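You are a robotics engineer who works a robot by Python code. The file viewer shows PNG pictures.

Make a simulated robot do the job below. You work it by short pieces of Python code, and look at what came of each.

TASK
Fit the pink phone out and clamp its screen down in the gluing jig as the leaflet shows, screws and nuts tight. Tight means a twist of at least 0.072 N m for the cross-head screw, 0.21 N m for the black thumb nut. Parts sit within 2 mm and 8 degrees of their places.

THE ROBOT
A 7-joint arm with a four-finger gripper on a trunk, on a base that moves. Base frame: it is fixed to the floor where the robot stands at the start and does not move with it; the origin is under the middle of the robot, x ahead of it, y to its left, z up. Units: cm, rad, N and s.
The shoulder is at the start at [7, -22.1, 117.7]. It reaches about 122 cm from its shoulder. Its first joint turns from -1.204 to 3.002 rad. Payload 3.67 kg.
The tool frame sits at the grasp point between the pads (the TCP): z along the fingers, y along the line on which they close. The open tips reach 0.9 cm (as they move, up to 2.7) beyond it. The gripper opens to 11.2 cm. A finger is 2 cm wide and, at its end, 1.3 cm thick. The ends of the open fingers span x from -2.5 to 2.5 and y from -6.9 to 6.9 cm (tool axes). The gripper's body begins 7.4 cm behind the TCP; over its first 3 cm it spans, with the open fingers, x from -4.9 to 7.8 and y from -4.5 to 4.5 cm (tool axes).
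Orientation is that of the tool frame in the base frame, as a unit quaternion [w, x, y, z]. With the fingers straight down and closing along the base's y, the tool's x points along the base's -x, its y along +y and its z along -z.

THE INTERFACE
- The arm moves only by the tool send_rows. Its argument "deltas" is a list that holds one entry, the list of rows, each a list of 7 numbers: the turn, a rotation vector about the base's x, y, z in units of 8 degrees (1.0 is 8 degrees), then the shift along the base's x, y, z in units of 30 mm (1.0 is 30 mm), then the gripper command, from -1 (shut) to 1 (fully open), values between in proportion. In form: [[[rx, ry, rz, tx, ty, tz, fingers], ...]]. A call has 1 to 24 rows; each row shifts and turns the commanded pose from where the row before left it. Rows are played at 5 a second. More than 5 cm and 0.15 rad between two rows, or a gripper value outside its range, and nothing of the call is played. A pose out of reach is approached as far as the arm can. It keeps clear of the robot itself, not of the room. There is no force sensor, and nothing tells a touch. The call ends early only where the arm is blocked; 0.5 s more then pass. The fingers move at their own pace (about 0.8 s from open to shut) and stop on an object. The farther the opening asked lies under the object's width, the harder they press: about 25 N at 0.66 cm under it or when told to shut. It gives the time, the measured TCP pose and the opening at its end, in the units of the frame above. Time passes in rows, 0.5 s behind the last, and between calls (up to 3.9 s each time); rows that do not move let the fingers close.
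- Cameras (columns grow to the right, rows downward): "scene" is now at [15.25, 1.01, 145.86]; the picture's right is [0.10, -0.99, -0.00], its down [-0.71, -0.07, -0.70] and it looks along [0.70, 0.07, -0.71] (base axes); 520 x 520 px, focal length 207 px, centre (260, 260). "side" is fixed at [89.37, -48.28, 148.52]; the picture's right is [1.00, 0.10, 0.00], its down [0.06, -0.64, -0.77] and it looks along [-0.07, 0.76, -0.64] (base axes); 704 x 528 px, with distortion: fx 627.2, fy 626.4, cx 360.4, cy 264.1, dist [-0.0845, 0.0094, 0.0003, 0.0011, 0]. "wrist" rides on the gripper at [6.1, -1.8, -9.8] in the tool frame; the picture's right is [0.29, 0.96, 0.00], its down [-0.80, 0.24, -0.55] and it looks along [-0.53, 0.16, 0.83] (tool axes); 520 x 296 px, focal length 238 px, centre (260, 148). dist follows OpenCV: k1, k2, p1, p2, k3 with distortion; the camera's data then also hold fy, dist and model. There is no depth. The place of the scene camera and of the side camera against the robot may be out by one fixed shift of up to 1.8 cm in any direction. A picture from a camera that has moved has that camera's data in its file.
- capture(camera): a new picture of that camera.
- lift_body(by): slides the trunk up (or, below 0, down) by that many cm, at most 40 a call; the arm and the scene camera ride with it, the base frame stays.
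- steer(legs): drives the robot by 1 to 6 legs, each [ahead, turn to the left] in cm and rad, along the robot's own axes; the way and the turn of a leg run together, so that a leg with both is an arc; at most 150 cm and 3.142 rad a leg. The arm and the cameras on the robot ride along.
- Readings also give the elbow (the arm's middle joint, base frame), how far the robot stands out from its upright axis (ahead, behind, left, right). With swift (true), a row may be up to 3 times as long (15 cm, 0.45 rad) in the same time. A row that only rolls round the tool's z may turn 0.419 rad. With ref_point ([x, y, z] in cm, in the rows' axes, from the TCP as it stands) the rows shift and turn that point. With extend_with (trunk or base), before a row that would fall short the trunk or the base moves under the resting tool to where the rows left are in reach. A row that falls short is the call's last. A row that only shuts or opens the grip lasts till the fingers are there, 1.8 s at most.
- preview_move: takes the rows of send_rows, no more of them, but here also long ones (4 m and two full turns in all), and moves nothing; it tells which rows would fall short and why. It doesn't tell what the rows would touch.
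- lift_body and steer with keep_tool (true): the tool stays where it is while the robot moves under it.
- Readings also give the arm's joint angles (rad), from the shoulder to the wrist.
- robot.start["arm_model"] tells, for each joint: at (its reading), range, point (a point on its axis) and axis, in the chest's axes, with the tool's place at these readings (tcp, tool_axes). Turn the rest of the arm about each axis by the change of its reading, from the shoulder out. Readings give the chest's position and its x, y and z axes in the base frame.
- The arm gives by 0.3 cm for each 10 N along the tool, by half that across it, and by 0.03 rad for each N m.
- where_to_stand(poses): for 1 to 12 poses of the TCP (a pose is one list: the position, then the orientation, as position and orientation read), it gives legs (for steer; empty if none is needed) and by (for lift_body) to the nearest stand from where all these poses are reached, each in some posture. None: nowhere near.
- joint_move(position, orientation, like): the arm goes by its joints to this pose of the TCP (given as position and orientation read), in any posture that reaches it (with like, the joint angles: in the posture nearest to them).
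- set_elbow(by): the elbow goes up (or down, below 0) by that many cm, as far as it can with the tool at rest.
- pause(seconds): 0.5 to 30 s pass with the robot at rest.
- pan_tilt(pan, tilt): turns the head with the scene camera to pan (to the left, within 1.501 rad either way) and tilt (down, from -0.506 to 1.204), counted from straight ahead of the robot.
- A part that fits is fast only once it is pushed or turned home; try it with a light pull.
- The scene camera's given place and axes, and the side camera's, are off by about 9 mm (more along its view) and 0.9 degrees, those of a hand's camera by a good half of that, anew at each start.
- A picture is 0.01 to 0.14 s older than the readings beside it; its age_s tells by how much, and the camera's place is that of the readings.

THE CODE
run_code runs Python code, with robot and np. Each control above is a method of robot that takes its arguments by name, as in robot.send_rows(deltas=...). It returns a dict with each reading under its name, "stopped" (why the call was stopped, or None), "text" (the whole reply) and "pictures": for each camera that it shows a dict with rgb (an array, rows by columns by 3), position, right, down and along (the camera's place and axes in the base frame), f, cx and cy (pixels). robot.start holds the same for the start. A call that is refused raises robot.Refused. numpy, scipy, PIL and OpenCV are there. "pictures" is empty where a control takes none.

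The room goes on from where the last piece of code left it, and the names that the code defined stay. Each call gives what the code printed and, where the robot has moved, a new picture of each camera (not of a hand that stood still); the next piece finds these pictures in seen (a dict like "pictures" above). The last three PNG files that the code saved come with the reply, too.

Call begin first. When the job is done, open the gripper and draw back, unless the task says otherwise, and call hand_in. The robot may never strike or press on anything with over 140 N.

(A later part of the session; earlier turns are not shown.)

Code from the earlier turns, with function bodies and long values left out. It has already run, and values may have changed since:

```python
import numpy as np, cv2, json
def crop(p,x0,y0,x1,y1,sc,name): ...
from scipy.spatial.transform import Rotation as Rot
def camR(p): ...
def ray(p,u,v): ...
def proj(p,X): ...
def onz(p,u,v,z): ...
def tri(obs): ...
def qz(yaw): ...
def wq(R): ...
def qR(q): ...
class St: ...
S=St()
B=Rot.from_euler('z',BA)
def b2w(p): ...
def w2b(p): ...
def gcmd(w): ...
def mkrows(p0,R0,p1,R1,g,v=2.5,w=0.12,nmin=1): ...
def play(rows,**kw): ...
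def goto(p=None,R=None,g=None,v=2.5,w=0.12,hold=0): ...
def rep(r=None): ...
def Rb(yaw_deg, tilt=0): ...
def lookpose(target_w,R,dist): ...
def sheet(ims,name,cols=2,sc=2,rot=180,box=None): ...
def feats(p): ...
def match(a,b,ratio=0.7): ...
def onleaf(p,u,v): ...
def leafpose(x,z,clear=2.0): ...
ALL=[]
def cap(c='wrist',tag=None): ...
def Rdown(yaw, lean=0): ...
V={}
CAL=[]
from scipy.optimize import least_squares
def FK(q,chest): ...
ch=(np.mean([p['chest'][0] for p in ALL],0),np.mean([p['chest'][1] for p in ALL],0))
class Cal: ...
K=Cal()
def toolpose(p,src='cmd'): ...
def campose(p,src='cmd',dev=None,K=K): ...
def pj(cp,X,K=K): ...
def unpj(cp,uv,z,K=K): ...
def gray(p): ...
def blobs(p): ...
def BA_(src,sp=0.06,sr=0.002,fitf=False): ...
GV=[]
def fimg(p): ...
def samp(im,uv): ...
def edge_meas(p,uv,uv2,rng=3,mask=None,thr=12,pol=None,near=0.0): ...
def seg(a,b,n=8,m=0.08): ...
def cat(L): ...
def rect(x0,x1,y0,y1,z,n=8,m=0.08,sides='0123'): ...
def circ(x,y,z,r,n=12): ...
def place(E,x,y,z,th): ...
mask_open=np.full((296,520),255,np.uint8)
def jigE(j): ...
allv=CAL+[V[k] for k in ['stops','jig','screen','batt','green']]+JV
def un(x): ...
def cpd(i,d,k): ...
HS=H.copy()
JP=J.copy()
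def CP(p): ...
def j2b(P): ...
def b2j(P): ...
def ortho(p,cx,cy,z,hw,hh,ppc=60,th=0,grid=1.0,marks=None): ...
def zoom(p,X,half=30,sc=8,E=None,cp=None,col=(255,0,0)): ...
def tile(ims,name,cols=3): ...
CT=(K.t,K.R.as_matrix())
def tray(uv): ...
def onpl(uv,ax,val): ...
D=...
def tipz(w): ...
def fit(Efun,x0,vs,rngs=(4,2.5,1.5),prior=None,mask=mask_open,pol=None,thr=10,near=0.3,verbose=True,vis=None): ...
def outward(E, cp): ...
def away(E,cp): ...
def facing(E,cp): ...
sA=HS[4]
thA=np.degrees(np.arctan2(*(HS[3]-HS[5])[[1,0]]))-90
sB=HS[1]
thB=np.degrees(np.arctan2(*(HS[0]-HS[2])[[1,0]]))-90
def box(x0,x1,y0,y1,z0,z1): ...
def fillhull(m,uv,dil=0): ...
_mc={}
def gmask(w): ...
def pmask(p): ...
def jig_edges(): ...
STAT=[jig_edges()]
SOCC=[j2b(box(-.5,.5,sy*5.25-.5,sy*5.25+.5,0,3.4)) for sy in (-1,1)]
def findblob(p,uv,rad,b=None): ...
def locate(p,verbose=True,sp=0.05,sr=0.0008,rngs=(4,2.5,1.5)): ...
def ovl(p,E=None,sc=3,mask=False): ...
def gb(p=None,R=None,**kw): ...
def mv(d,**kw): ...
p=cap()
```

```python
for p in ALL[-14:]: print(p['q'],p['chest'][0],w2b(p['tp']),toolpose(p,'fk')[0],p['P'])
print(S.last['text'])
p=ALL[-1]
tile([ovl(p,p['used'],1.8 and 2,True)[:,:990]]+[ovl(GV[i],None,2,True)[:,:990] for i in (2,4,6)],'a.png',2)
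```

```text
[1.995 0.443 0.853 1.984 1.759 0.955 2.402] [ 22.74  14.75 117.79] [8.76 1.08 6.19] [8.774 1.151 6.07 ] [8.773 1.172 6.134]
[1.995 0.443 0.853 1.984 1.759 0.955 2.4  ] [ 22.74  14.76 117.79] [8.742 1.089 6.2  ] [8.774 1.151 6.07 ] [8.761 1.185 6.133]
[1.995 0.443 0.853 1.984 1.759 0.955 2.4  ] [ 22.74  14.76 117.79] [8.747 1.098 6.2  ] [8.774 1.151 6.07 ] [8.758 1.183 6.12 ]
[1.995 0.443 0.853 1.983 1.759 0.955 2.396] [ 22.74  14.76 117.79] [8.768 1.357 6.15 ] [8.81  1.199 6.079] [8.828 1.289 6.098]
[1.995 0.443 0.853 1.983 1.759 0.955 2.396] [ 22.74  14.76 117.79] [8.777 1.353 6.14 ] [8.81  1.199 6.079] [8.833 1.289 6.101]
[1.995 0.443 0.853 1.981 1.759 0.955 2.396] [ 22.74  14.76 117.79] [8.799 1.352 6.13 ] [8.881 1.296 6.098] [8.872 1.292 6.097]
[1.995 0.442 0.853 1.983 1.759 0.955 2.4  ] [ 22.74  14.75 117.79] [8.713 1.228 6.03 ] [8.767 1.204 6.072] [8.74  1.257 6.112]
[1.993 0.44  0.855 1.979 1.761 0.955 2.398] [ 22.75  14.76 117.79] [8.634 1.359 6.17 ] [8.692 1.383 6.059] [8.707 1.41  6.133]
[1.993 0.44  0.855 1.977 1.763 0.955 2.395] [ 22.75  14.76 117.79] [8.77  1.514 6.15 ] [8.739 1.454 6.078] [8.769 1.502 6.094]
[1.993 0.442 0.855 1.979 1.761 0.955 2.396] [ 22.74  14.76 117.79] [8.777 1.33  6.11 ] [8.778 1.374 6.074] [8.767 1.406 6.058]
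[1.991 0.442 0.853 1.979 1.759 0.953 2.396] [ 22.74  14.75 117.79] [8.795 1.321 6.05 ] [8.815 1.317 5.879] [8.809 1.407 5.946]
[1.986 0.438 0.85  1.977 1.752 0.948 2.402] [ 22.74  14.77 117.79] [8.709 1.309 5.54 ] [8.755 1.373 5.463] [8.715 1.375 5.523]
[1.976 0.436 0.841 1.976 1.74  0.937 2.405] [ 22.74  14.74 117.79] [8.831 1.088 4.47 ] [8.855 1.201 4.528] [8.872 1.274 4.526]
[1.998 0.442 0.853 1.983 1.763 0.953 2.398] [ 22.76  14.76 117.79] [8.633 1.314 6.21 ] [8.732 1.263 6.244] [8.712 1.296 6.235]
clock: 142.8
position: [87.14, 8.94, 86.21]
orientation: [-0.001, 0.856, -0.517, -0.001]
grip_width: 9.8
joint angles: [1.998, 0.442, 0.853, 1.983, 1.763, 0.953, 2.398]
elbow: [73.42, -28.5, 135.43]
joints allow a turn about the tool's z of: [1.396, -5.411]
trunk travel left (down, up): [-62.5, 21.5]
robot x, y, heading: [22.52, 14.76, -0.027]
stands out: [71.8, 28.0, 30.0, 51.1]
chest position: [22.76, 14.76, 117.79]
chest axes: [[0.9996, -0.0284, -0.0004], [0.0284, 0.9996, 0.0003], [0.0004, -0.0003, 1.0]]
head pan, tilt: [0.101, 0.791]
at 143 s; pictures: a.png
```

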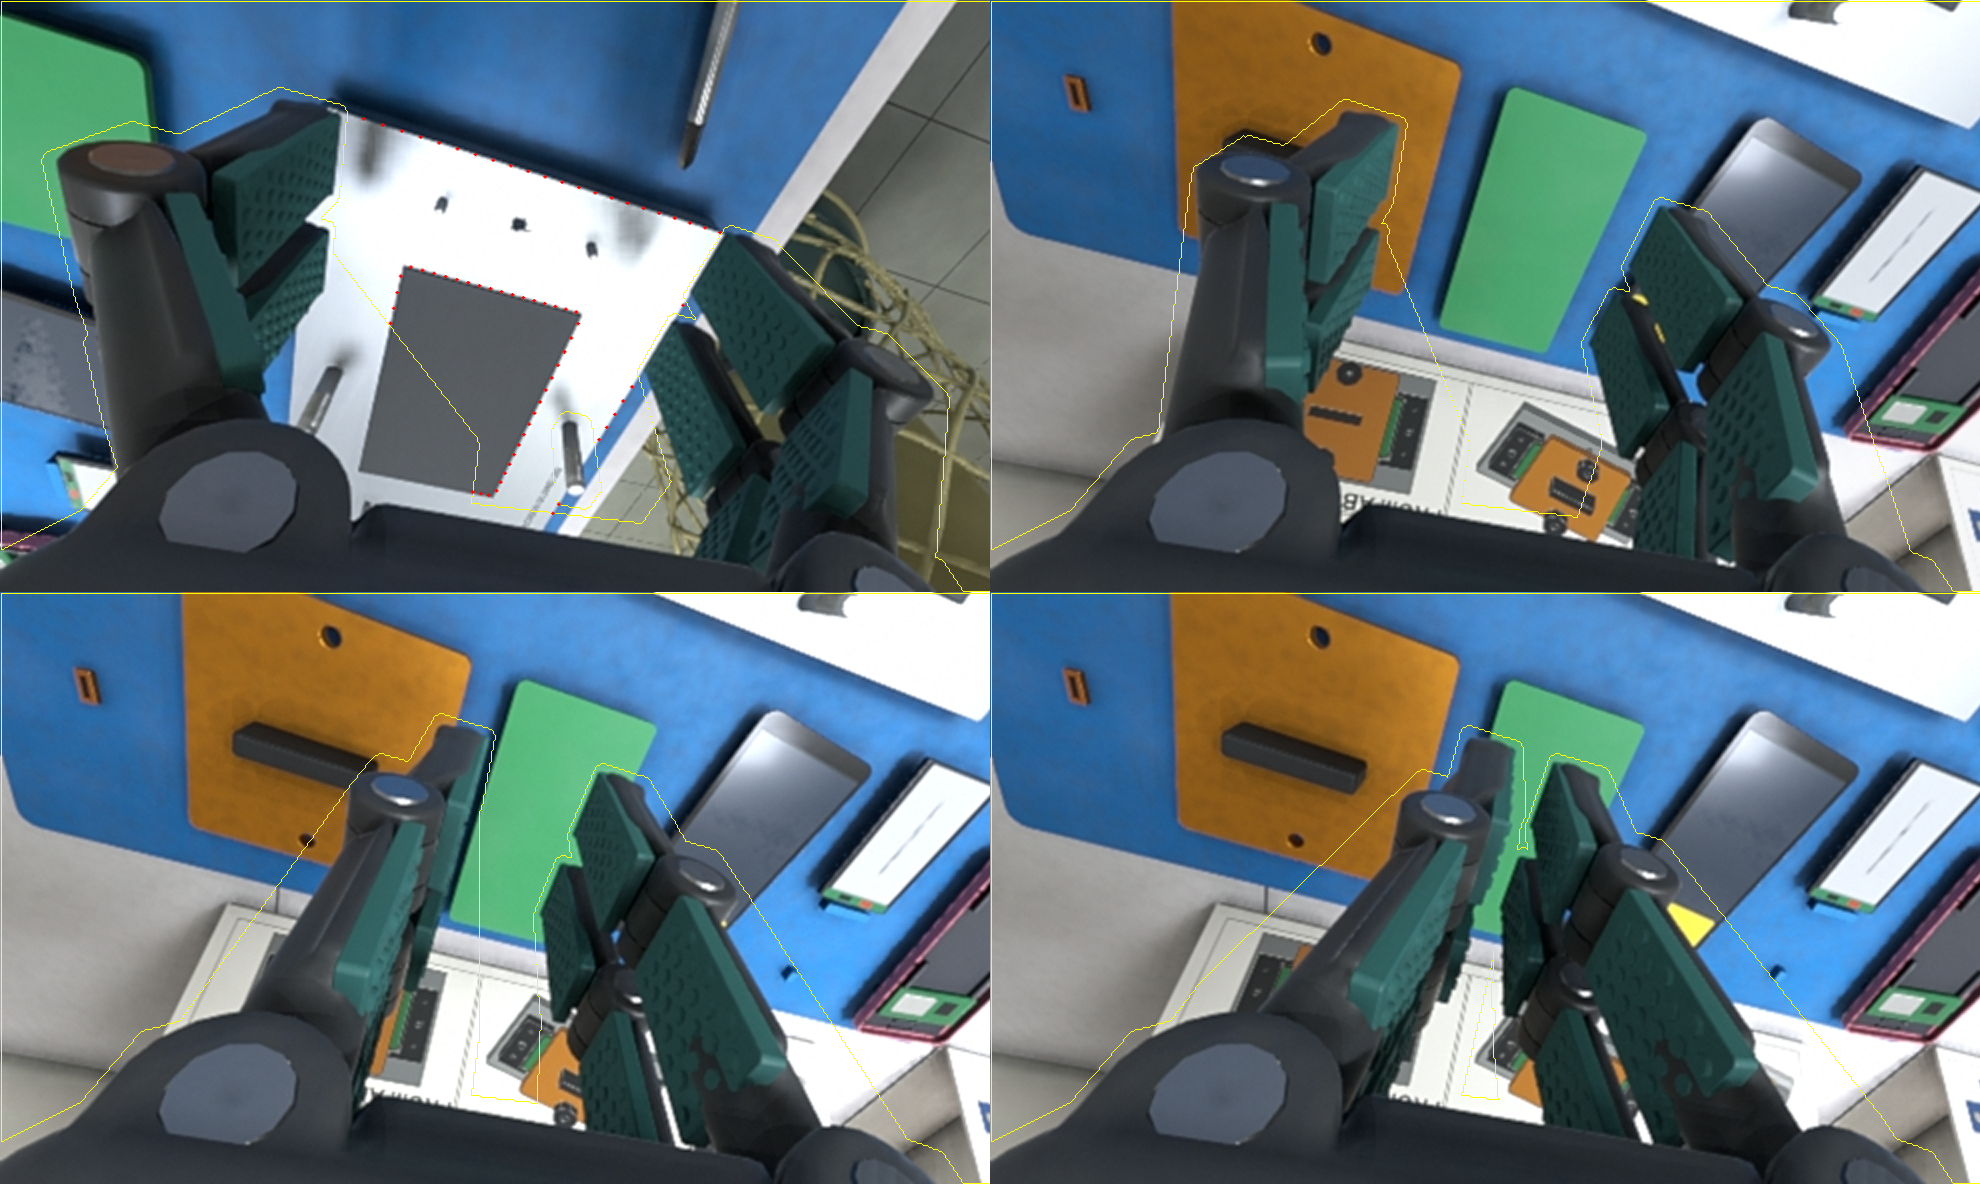

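```python
_mc.clear()
def gmask(w):
    w=round(w,1)
    if w in _mc: return _mc[w]
    m=np.full((296,520),255,np.uint8); tz=tipz(w)-0.1
    cv2.fillPoly(m,[np.array([[0,270],[36,255],[66,218],[125,203],[165,213],[183,246],[390,270],[420,262],[470,280],[480,296],[0,296]])],0)
    for sg in (-1,1):
        for sx in (-1,1):
            fillhull(m,pj(CT,box(0.5*sx,2.5*sx,sg*w/2,sg*(w/2+1.3),tz-4.2,tz)),2)
            kn=box(0.4*sx,2.6*sx,sg*(w/2+0.1),sg*(w/2+1.9),tz-5.2,tz-3.9)
            y0=1.6+0.17*w
            fillhull(m,pj(CT,np.vstack([kn,box(0.4*sx,2.6*sx,sg*(y0-0.4),sg*(y0+1.0),-7.2,-6.8)])),3)
    _mc[w]=m; return m
S.off=np.array([0.4,0.1,0.12]); S.roff=Rot.from_rotvec(np.radians([0.08,0.1,0.3]))
def RB(yaw,tilt=0): return B.inv()*Rb(yaw,tilt)     # tool orientation in bench frame
def est():
    l=S.last; fp,fR=FK(np.array(l['joint angles']),ch); tp=np.array(l['position']); tR=qR(l['orientation'])
    P=w2b(tp)+B.inv().apply(fp-tp)*[0.4,0.4,0.15]+[0.01,0,0]; R=B.inv()*Rot.from_rotvec(0.5*(fR*tR.inv()).as_rotvec())*tR
    return P,R
def cmdP(): return w2b(S.p)+S.off
def cmdR(): return S.roff*B.inv()*S.R
def go(P=None,R=None,g=None,**kw):
    # open loop, to a true pose in the bench frame
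    P=cmdP() if P is None else np.array(P,float); R=cmdR() if R is None else R
    return goto(b2w(P-S.off),B*S.roff.inv()*R,None if g is None else gcmd(g),**kw)
def up(dz,**kw): return mv([0,0,dz],**kw)
def upd(P,R,a=0.7):
    S.off=S.off+a*(P-cmdP()); S.roff=Rot.from_rotvec(a*(R*cmdR().inv()).as_rotvec())*S.roff
HELD=[]
def look(vis=True,verbose=False):
    p=cap(); p['occ']=list(HELD)
    if vis: locate(p,verbose)
    else:
        P,R=est(); tp,tR=toolpose(p,'read'); p['dev']=np.r_[P-tp,(R*tR.inv()).as_rotvec()]; p['P'],p['R']=P,R; p['socc']=list(SOCC)
    return p
def servo(P,R,tol=0.04,tolz=0.08,tolr=0.25,n=6,vis=True,g=None,ref=(0,0,0),**kw):
    P=np.array(P,float); ref=np.array(ref,float); go(P,R,g=g,**kw)
    for i in range(n):
        p=look(vis); e=p['P']+p['R'].apply(ref)-P-R.apply(ref); er=np.degrees((p['R']*R.inv()).as_rotvec())
        good=np.linalg.norm(e[:2])<tol and abs(e[2])<tolz and np.abs(er).max()<tolr
        if good or i==n-1: break
        upd(p['P'],p['R'],0.9 if np.linalg.norm(e)>0.15 else 0.65); go(P,R)
    print('servo',i,'OK' if good else 'no','P',p['P'],'e',e,'er',er,'n',len(p.get('used',[])),'grip',p['grip'])
    return p
def zrot(th): return Rot.from_euler('z',np.radians(th))
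def stop_edges():
    return cat([seg((1.35,-4.2,0),(1.35,4.2,0),14),seg((-1.35,3.4,0),(-1.35,-3.4,0),12),seg((1.3,4.275,0),(-2.4,4.275,0),6),seg((-2.4,-4.275,0),(1.3,-4.275,0),6),seg((-2.45,4.2,0),(-2.45,3.7,0),2,0.25),seg((-2.45,-3.7,0),(-2.45,-4.2,0),2,0.25)])
STOPH=np.array([[0,2.6,0],[0,0,0],[0,-2.6,0.]])
MAT=0.29
SOCC+= [box(-24,-17,-5.3,-3,0.3,2.6)]
gA=sA+zrot(thA).apply([-0.4,0,0]); RA=RB(-270+thA)
up(3); go([gA[0],gA[1],9],RA,g=9.7)
p=servo([gA[0],gA[1],4.2],RA,tol=0.08)
tile([ovl(p,np.vstack([p['used'],place(stop_edges(),*sA,thA)[0]]),3,True)],'a.png',1)
```

```text
servo 3 OK P [-14.888   3.439   4.141] e [ 0.041 -0.009 -0.059] er [ 0.03  -0.024 -0.15 ] n 31 grip 9.8
at 149 s; pictures: scene, wrist, side, a.png
```

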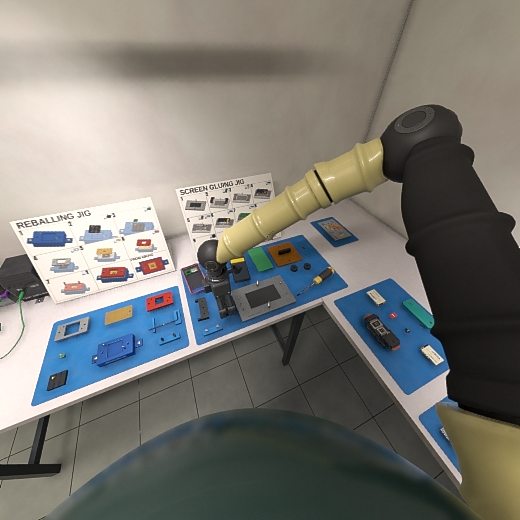

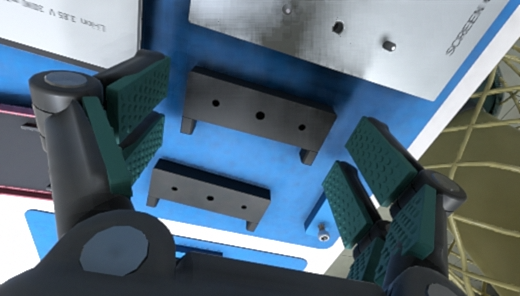

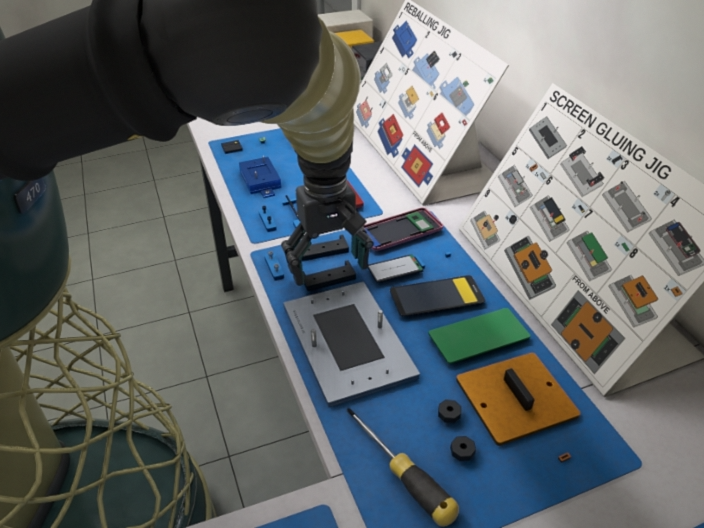

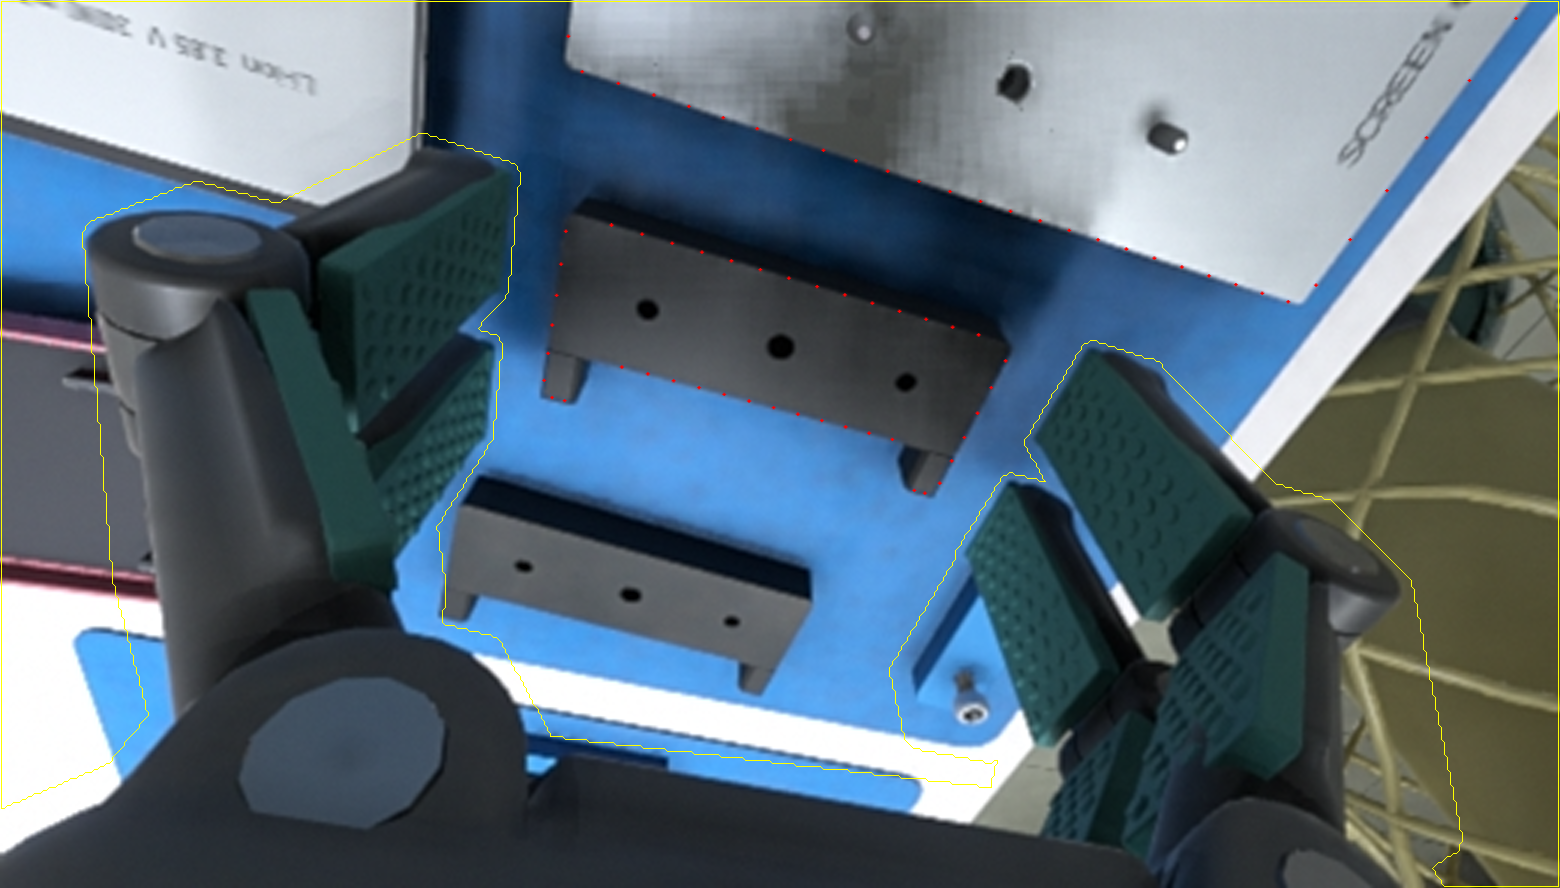

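```python
p=servo([gA[0],gA[1],2.5],RA,tol=0.08,v=1)
go(g=8.0,hold=3); p1=look(); print(p1['P'],p1['grip'])
up(3,v=0.8); p2=look(False); print(p2['grip'])
def fit_held(p,E,t0,R0,pts=None,sp=0.3,sr=0.03,rngs=(5,3,1.5),pol=None,mask=None,thr=8,verbose=True,prad=8):
    # pose of a held part in the tool frame
    x=np.zeros(6); t0=np.array(t0,float); mk=gmask(p['grip']+0.05) if mask is None else mask
    T=lambda x,X:(Rot.from_rotvec(x[3:])*R0).apply(X)+t0+x[:3]
    po=[]
    if pts is not None:
        b=blobs(p)
        for X in pts:
            u=findblob(p,pj(CT,T(x,X)),prad,b)
            if u is not None: po.append((X,u))
    pri=np.r_[np.ones(3)*sp,np.ones(3)*sr]
    rp=lambda x:np.concatenate([(pj(CT,T(x,X))-u)/0.15 for X,u in po]) if po else np.zeros(0)
    if po: x=least_squares(lambda x:np.r_[rp(x),x/pri],x).x; rngs=rngs[1:]
    for rng in rngs:
        m,n,ok=edge_meas(p,pj(CT,T(x,E[0])),pj(CT,T(x,E[0]+0.01*E[1])),rng,mk,pol=pol,thr=thr,near=0.3)
        f=lambda x:np.r_[((pj(CT,T(x,E[0][ok]))-m[ok])*n[ok]).sum(1)/0.35,rp(x),x/pri]
        o=least_squares(f,x,loss=lambda z:np.array([np.r_[np.log1p(z[:-6]),z[-6:]],np.r_[1/(1+z[:-6]),np.ones(6)],np.r_[-1/(1+z[:-6])**2,np.zeros(6)]]),x_scale=pri); x=o.x
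    if verbose: print('held t',t0+x[:3],'dt',x[:3],'dr',np.degrees(x[3:]),'n',ok.sum(),len(po),'med %.2f'%(np.median(np.abs(o.fun[:-6]))*0.35))
    p['hE']=T(x,E[0][ok])
    return t0+x[:3],Rot.from_rotvec(x[3:])*R0
def t2b(p,X): return p['R'].apply(X)+p['P']
t0=p1['R'].inv().apply(sA-p1['P']); R0_=p1['R'].inv()*zrot(thA)
ht,hR=fit_held(p1,stop_edges(),t0,R0_,STOPH,sr=0.01)
ht,hR=fit_held(p2,stop_edges(),t0,R0_,STOPH,sr=0.01)
tile([ovl(p2,t2b(p2,p2['hE']),3,True)],'a.png',1)
```

```text
servo 0 OK P [-14.963   3.43    2.44 ] e [-0.034 -0.018 -0.06 ] er [ 0.015 -0.06  -0.167] n 29 grip 9.8
[-14.975   3.44    2.551] 8.61
8.61
held t [ 0.457 -0.024  0.981] dt [ 0.013 -0.014 -0.074] dr [ 0.229 -0.362  0.142] n 28 3 med 0.08
held t [ 0.427 -0.02   1.035] dt [-0.017 -0.01  -0.021] dr [ 0.053 -0.212  0.139] n 25 3 med 0.05
at 152 s; pictures: scene, wrist, side, a.png
```

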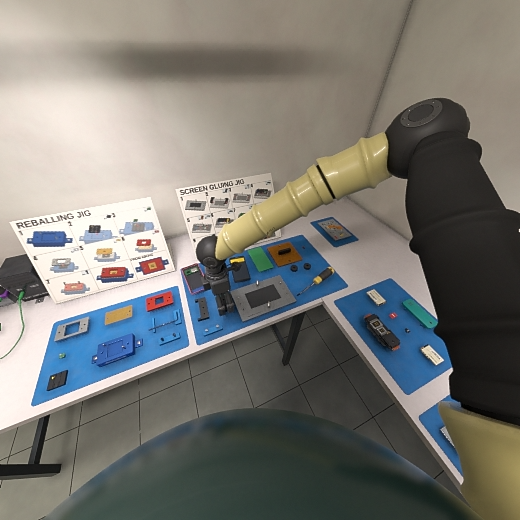

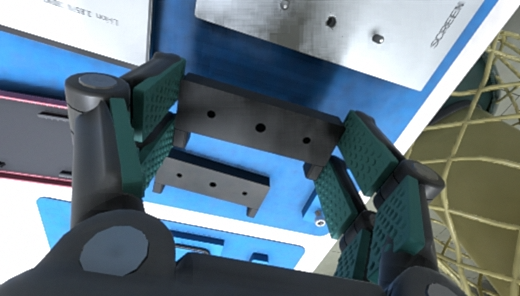

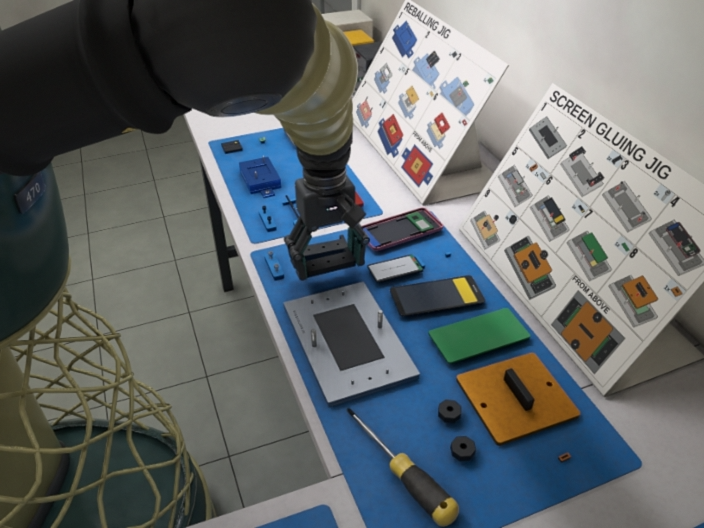

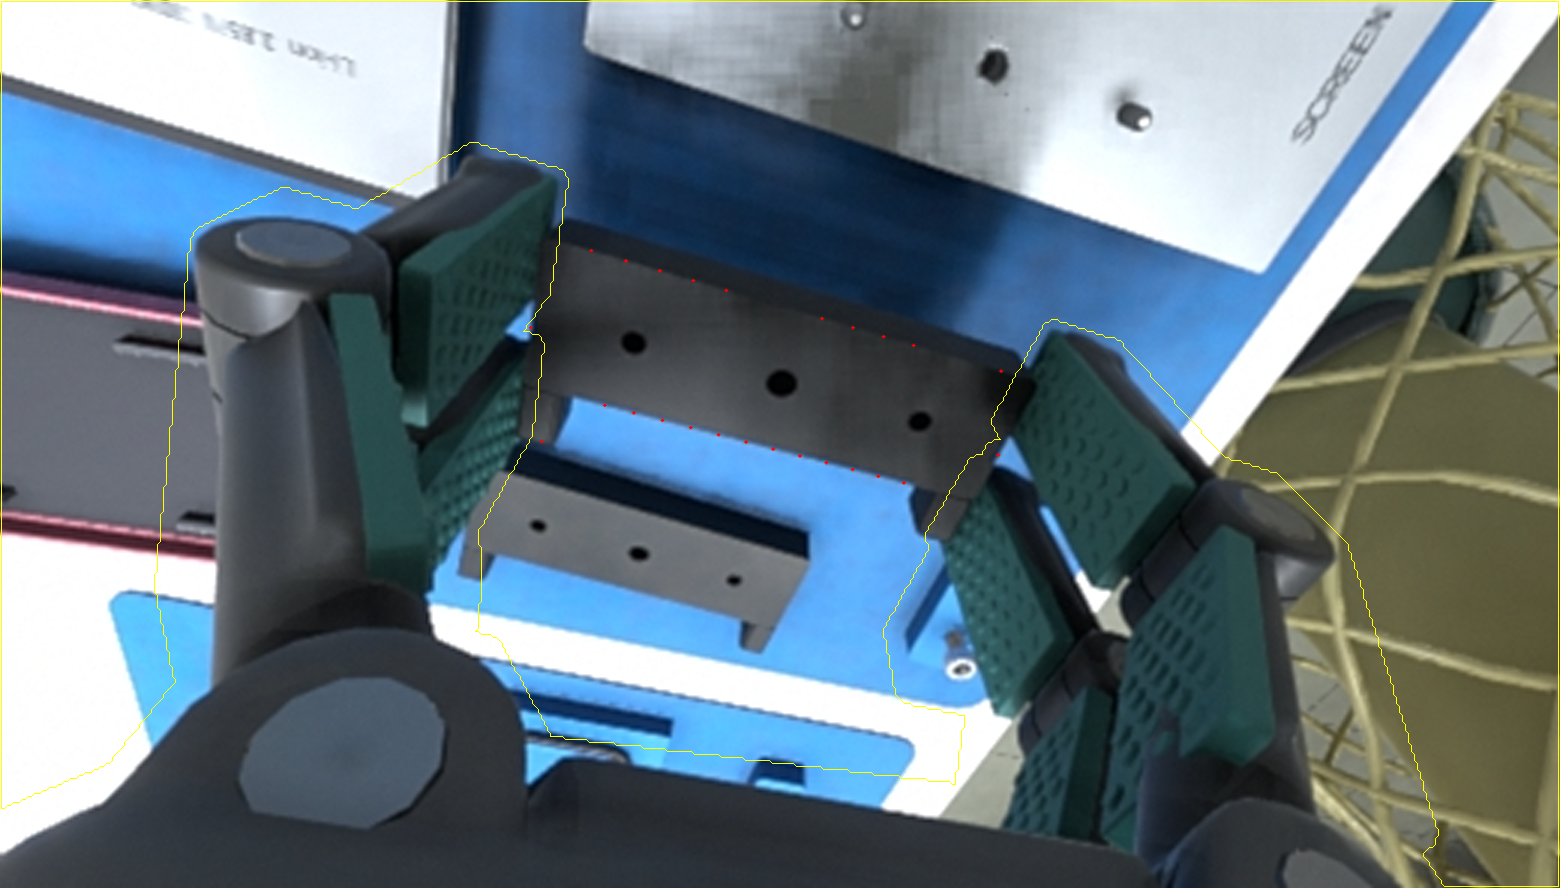

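```python
def held_box(t,R,*b): return R.apply(box(*b))+t
HELD[:]=[held_box(ht,hR,-1.35,1.35,-4.3,4.3,-1.2,0),held_box(ht,hR,-2.45,-1.3,3.6,4.3,-1.2,0),held_box(ht,hR,-2.45,-1.3,-4.3,-3.6,-1.2,0)]
def toolfor(X,Rp,t,R):
    Rt=Rp*R.inv(); return np.array(X,float)-Rt.apply(t),Rt
TA=j2b([8.7,0,1.2]); Pt,Rt=toolfor(TA,zrot(JP[3]),ht,hR); print(Pt,np.degrees((Rt*RB(-270).inv()).as_rotvec()))
c=cmdP(); go([c[0],c[1],10]); go([Pt[0],Pt[1],10],Rt)
p=servo(Pt+[0,0,1.3],Rt,tol=0.04,tolr=0.2,n=8,ref=ht)
t_,R_=fit_held(p,stop_edges(),ht,hR,STOPH,sr=0.01)
tile([ovl(p,np.vstack([p['used'],t2b(p,p['hE'])]),3,True)],'a.png',1)
```

```text
[7.868 1.121 3.72 ] [-0.064 -0.29  -0.285]
servo 5 OK P [7.876 1.091 4.989] e [ 0.006 -0.029 -0.031] er [0.045 0.101 0.081] n 67 grip 8.61
held t [ 0.43  -0.018  1.026] dt [ 0.003  0.002 -0.008] dr [ 0.306 -0.519  0.066] n 26 3 med 0.09
at 160 s; pictures: scene, wrist, side, a.png
```

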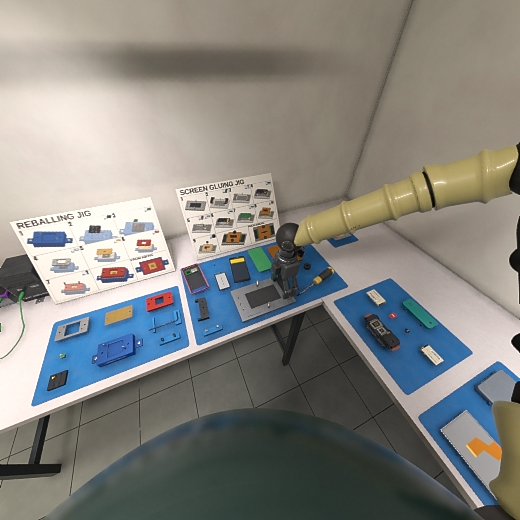

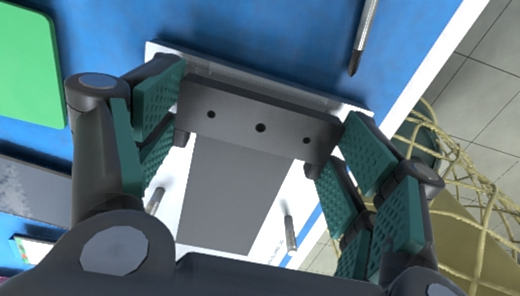

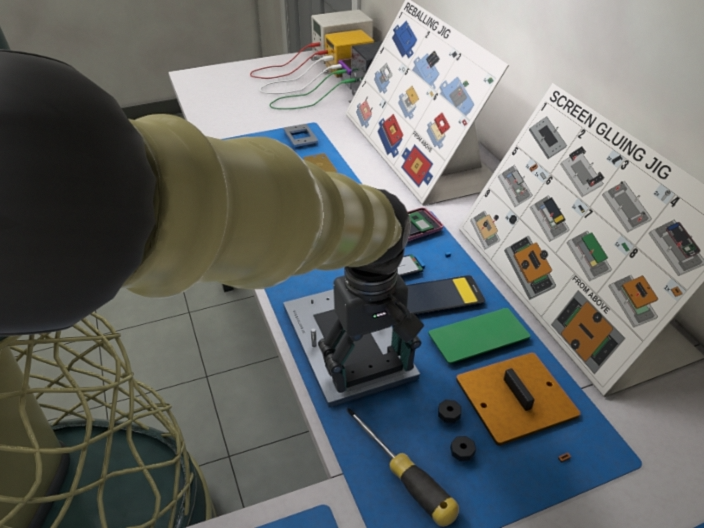

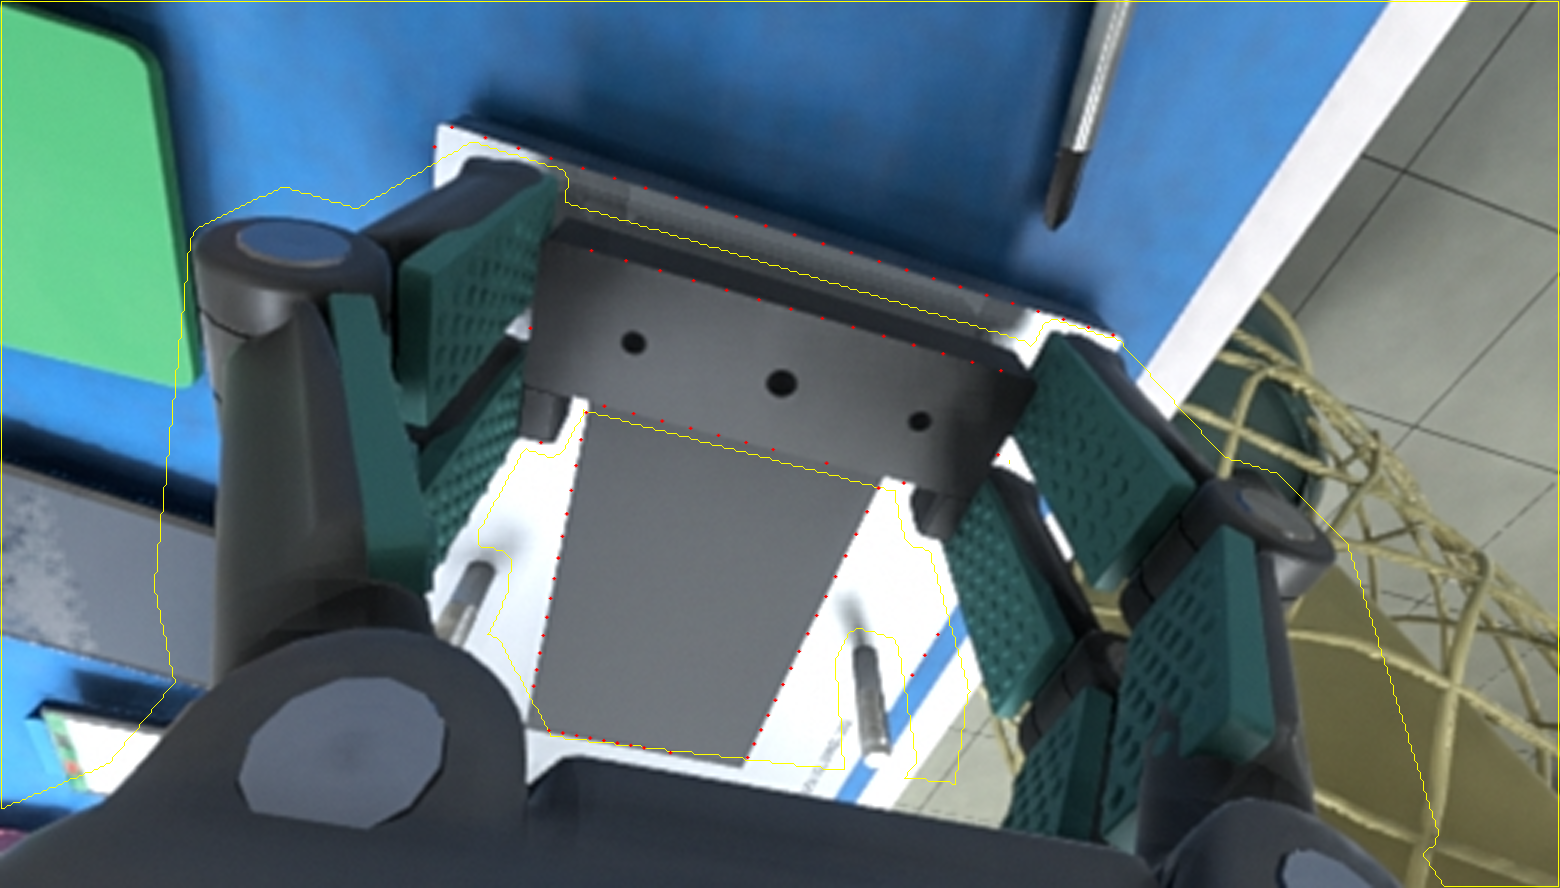

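```python
def descend(Pt,Rt,hs,a=0.5,lag=0.22,ref=(0,0,0),vis=True,cb=None):
    ref=np.array(ref,float)
    for h in hs:
        P=Pt+[0,0,h]; go(P,Rt,v=0.5); p=look(vis); e=p['P']+p['R'].apply(ref)-P-Rt.apply(ref); er=np.degrees((p['R']*Rt.inv()).as_rotvec())
        print('h %.2f'%h,'e',e,'er',er,'n',len(p.get('used',[])),'g',p['grip'])
        if cb: cb(p)
        if e[2]>lag: print('lag'); break
        S.off[:2]+=a*e[:2]
    return p
p=servo(Pt+[0,0,1.0],Rt,tol=0.035,tolr=0.2,n=6,ref=ht)
cb=lambda p:fit_held(p,stop_edges(),ht,hR,STOPH,sr=0.01)
p=descend(Pt,Rt,[0.8,0.65,0.5,0.3,0.1,0.0],ref=ht,cb=cb)
tile([ovl(p,np.vstack([p['used'],t2b(p,p['hE'])]),3,True)],'a.png',1)
```

```text
servo 1 OK P [7.85  1.113 4.651] e [-0.02  -0.007 -0.069] er [0.03  0.139 0.06 ] n 57 grip 8.61
h 0.80 e [ 0.002  0.015 -0.025] er [-0.056  0.087  0.076] n 52 g 8.61
held t [ 0.436 -0.02   1.007] dt [ 0.009 -0.001 -0.028] dr [ 0.412 -0.778  0.124] n 29 3 med 0.14
h 0.65 e [ 0.003  0.047 -0.07 ] er [-0.037  0.015  0.057] n 65 g 8.61
held t [ 0.435 -0.018  1.032] dt [ 0.007  0.001 -0.002] dr [0.322 0.052 0.073] n 29 3 med 0.09
h 0.50 e [ 0.011  0.041 -0.082] er [0.016 0.083 0.124] n 65 g 8.61
held t [ 0.436 -0.018  1.029] dt [ 0.008  0.001 -0.005] dr [0.311 0.042 0.067] n 29 3 med 0.09
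h 0.30 e [ 0.009 -0.025 -0.003] er [0.08  0.057 0.116] n 64 g 8.61
held t [ 0.435 -0.019  1.044] dt [0.008 0.    0.01 ] dr [0.249 0.371 0.033] n 29 3 med 0.08
h 0.10 e [-0.005 -0.024  0.052] er [ 0.148 -0.062  0.014] n 54 g 8.61
held t [ 0.434 -0.02   1.04 ] dt [ 0.007 -0.     0.006] dr [ 0.011  0.188 -0.053] n 28 3 med 0.10
h 0.00 e [-0.011 -0.021  0.028] er [ 0.124  0.009 -0.027] n 53 g 8.61
held t [ 0.433 -0.019  1.045] dt [0.005 0.    0.011] dr [ 0.121  0.222 -0.035] n 27 3 med 0.08
at 164 s; pictures: scene, wrist, side, a.png
```

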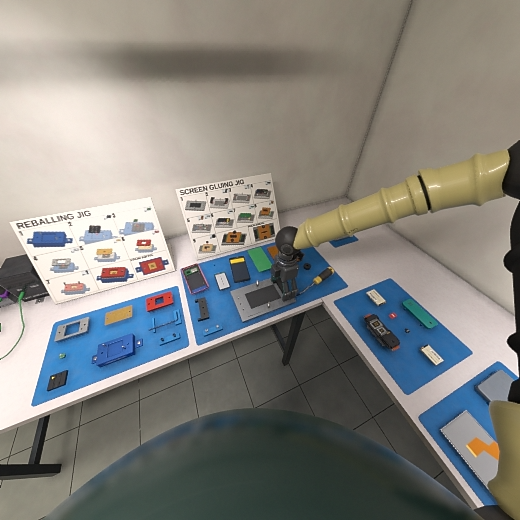

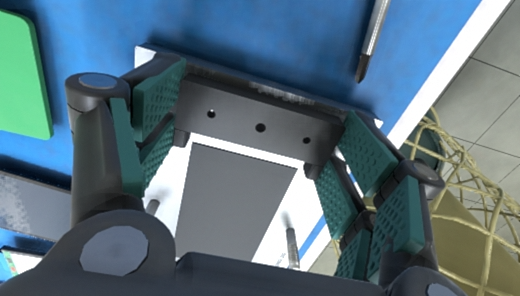

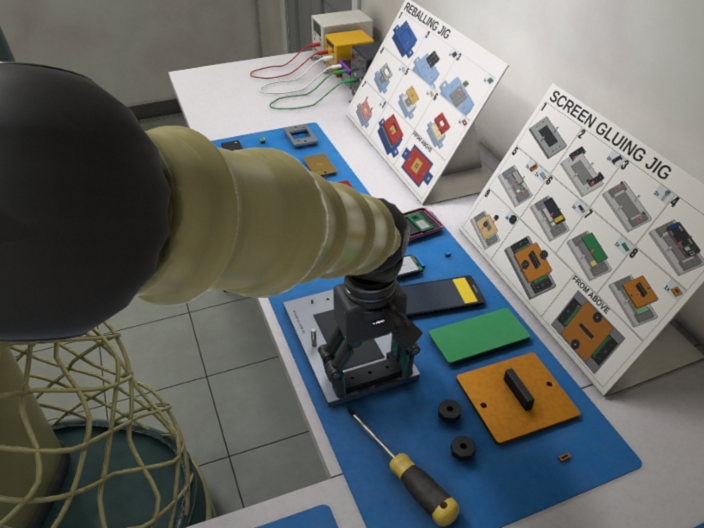

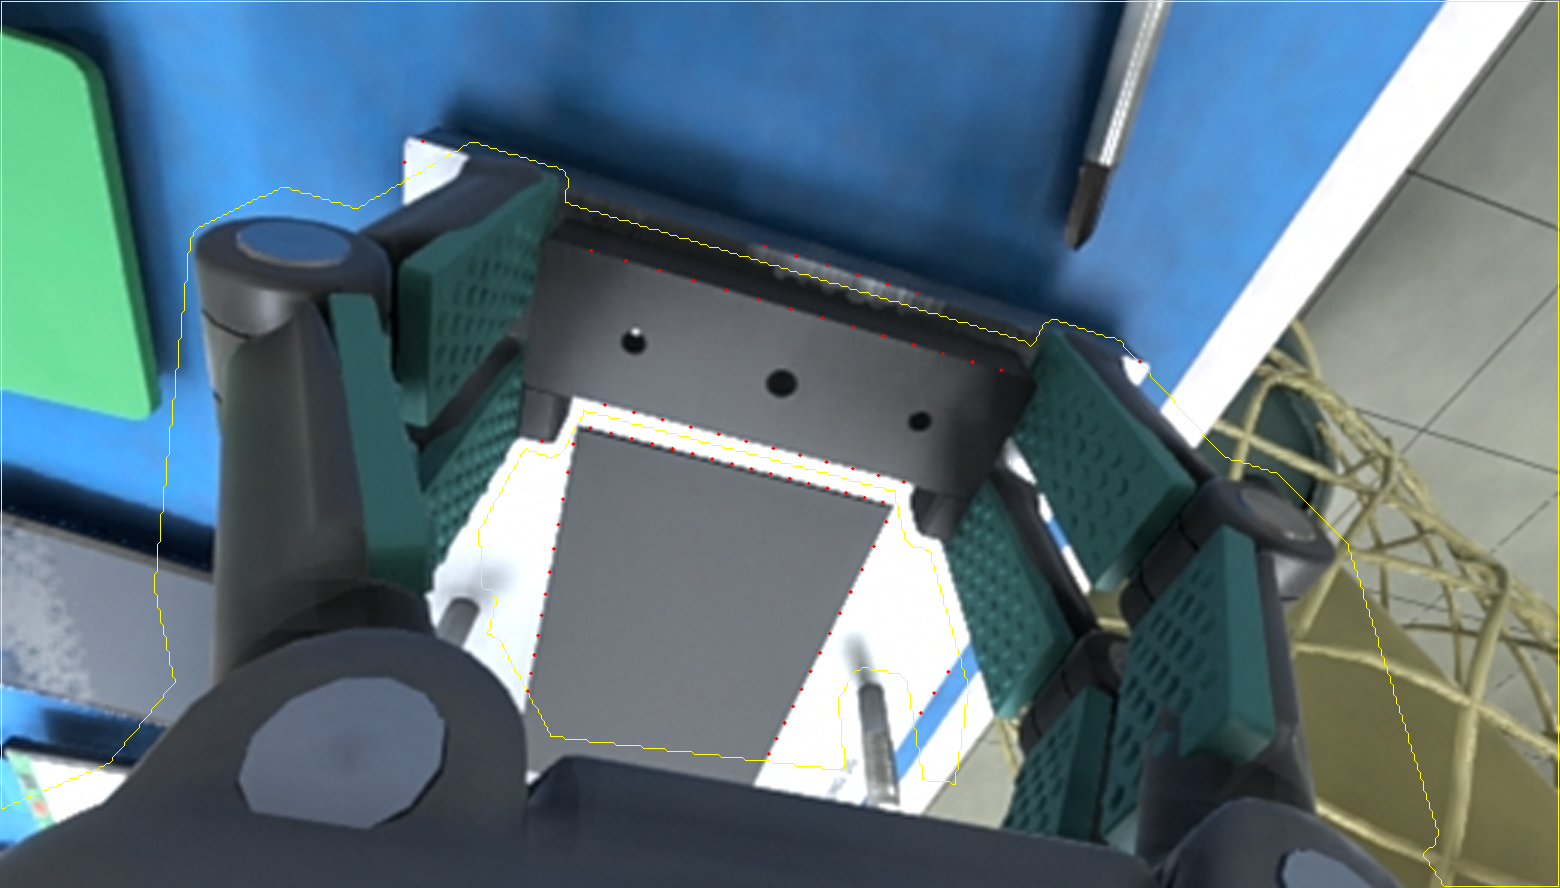

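```python
p=descend(Pt,Rt,[-0.15,-0.28],ref=ht,cb=cb,a=0,lag=0.4)
go(Pt+[0,0,-0.03],Rt); go(g=9.8,hold=2); HELD[:]=[]
SOCC.append(j2b(box(7.35,10.05,-4.3,4.3,0,1.2))); SOCC+= [j2b(box(6.25,7.4,sy*3.6,sy*4.3,0,1.2)) for sy in (-1,1)]
up(2,v=0.7); p=look(); t_,R_=fit_held(p,stop_edges(),p['R'].inv().apply(TA-p['P']),p['R'].inv()*zrot(JP[3]),STOPH,sr=0.01); print('stop A in jig',b2j(t2b(p,t_)))
c=cmdP(); go([c[0],c[1],10])
gB=sB+zrot(thB).apply([-0.4,0,0]); RA=RB(-270+thB)
go([gB[0],gB[1],10],RA)
p=servo([gB[0],gB[1],4.2],RA,tol=0.1,vis=False)
t_,R_=fit_held(p,stop_edges(),p['R'].inv().apply(sB-p['P']),p['R'].inv()*zrot(thB),STOPH,sr=0.01)
tile([ovl(p,t2b(p,p['hE']),3,True)],'a.png',1)
```

```text
h -0.15 e [-0.008 -0.024  0.173] er [ 0.081  0.062 -0.023] n 53 g 8.61
held t [ 0.432 -0.02   1.043] dt [ 0.004 -0.     0.009] dr [ 0.166  0.035 -0.011] n 26 3 med 0.09
h -0.28 e [-0.007 -0.024  0.299] er [ 0.101  0.139 -0.011] n 52 g 8.61
held t [ 0.437 -0.021  1.034] dt [ 0.01  -0.002 -0.001] dr [ 0.221  0.199 -0.02 ] n 27 3 med 0.09
held t [ 0.265 -0.136  2.928] dt [ 0.009  0.009 -0.009] dr [ 0.01  -0.08  -0.096] n 42 3 med 0.08
stop A in jig [ 8.709 -0.009  1.209]
servo 1 OK P [-22.435   5.098   4.186] e [-0.096  0.02  -0.014] er [-0.136 -0.026  0.05 ] n 0 grip 9.77
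held t [ 0.513 -0.115  2.613] dt [ 0.017 -0.122 -0.078] dr [ 0.164 -0.522  0.068] n 41 3 med 0.06
at 173 s; pictures: scene, wrist, side, a.png
```

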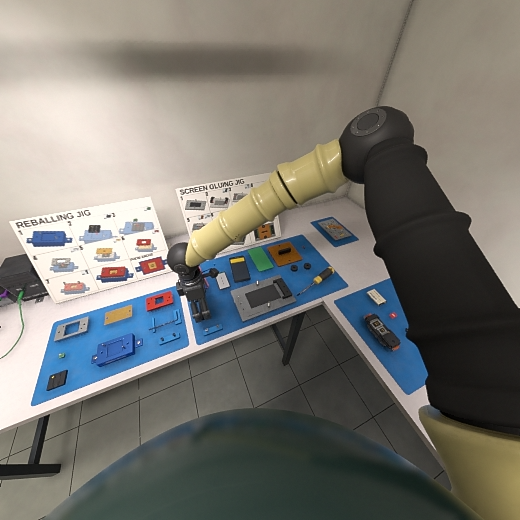

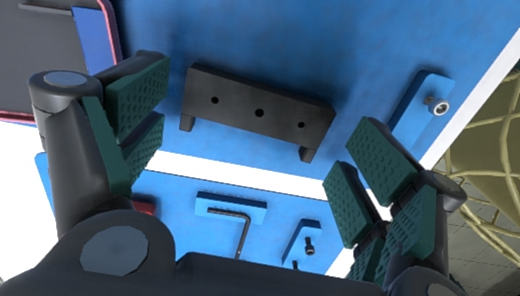

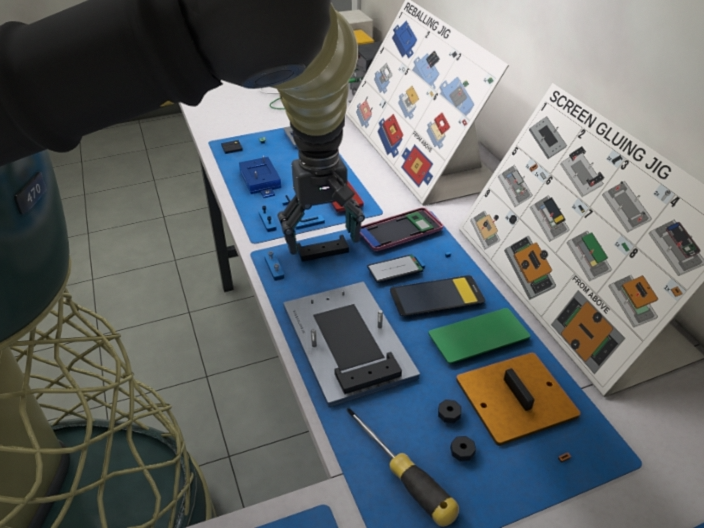

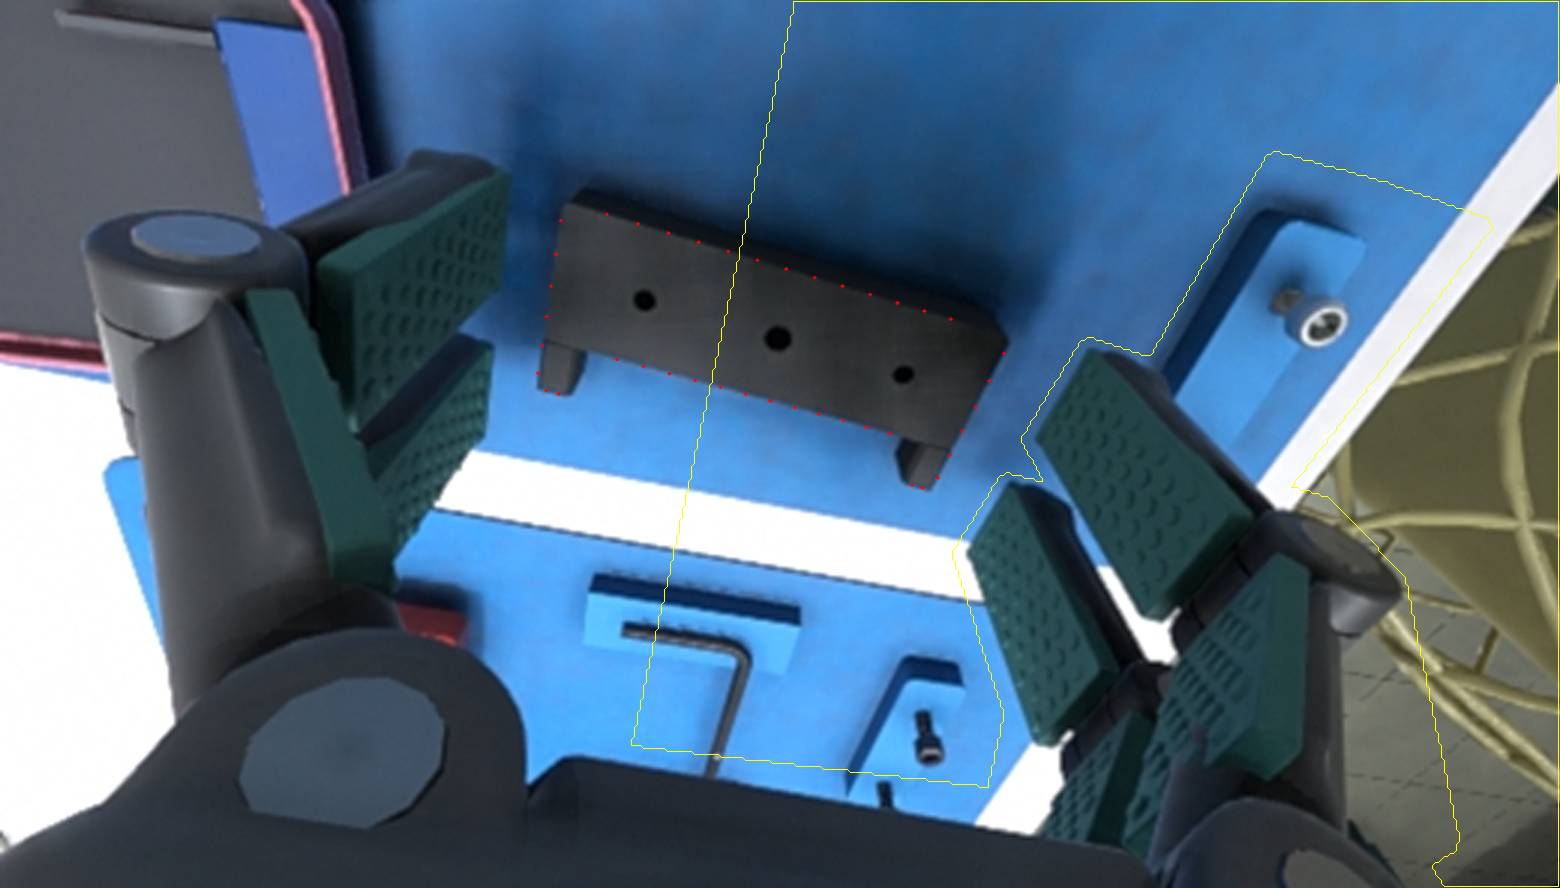

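```python
def pmask(p):
    m=gmask(p['grip']+0.05).copy()
    for bx in p.get('occ',[]): fillhull(m,pj(CT,bx),3)
    cp=CP(p)
    for bx in p.get('socc',[]):
        if ((bx-cp[0])@cp[1])[:,2].min()>2: fillhull(m,pj(cp,bx),2)
    return m
# true tool pose from the stop itself
Ptrue=sB-p['R'].apply(t_); upd(Ptrue,p['R'],0.8)
go([gB[0],gB[1],2.5],RA,v=0.8); go(g=8.0,hold=3); p1=look(False); print(p1['P'],p1['grip'])
up(3,v=0.8); p2=look(False)
t0=p1['R'].inv().apply(sB-p1['P']); R0_=p1['R'].inv()*zrot(thB)
ht,hR=fit_held(p2,stop_edges(),t0,R0_,STOPH,sr=0.005)
HELD[:]=[held_box(ht,hR,-1.35,1.35,-4.3,4.3,-1.2,0),held_box(ht,hR,-2.45,-1.3,3.6,4.3,-1.2,0),held_box(ht,hR,-2.45,-1.3,-4.3,-3.6,-1.2,0)]
TB=j2b([-8.7,0,1.2]); Pt,Rt=toolfor(TB,zrot(JP[3]+180),ht,hR); print(Pt,np.degrees((Rt*RB(-90).inv()).as_rotvec()))
c=cmdP(); go([c[0],c[1],10]); go([-16,2,10],RB(-180)); go([Pt[0],Pt[1],10],Rt); rep()
p=servo(Pt+[0,0,1.3],Rt,tol=0.05,tolr=0.2,n=8,ref=ht)
t_,R_=fit_held(p,stop_edges(),ht,hR,STOPH,sr=0.005)
tile([ovl(p,np.vstack([p['used'],t2b(p,p['hE'])]),3,True)],'a.png',1)
```

```text
[-22.332   4.99    2.676] 8.57
held t [ 0.421 -0.023  1.119] dt [ 0.039  0.057 -0.063] dr [ 0.059 -0.07   0.031] n 21 3 med 0.07
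[-8.673  1.249  3.805] [-0.264  0.241 -0.22 ]
t 183.1 b [-8.715  1.048 10.03 ] err [ 0.198 -0.078  0.092] rerr [-0.197 -0.001  0.229] grip 8.57 q [1.841, 0.29, 1.185, 2.018, 1.695, 1.187, -0.426]
servo 3 OK P [-8.704  1.215  5.135] e [-0.031 -0.032  0.03 ] er [ 0.16  -0.025  0.116] n 71 grip 8.57
held t [ 0.435 -0.024  1.085] dt [ 0.013 -0.002 -0.034] dr [ 0.1   -0.347 -0.028] n 30 3 med 0.10
at 185 s; pictures: scene, wrist, side, a.png
```

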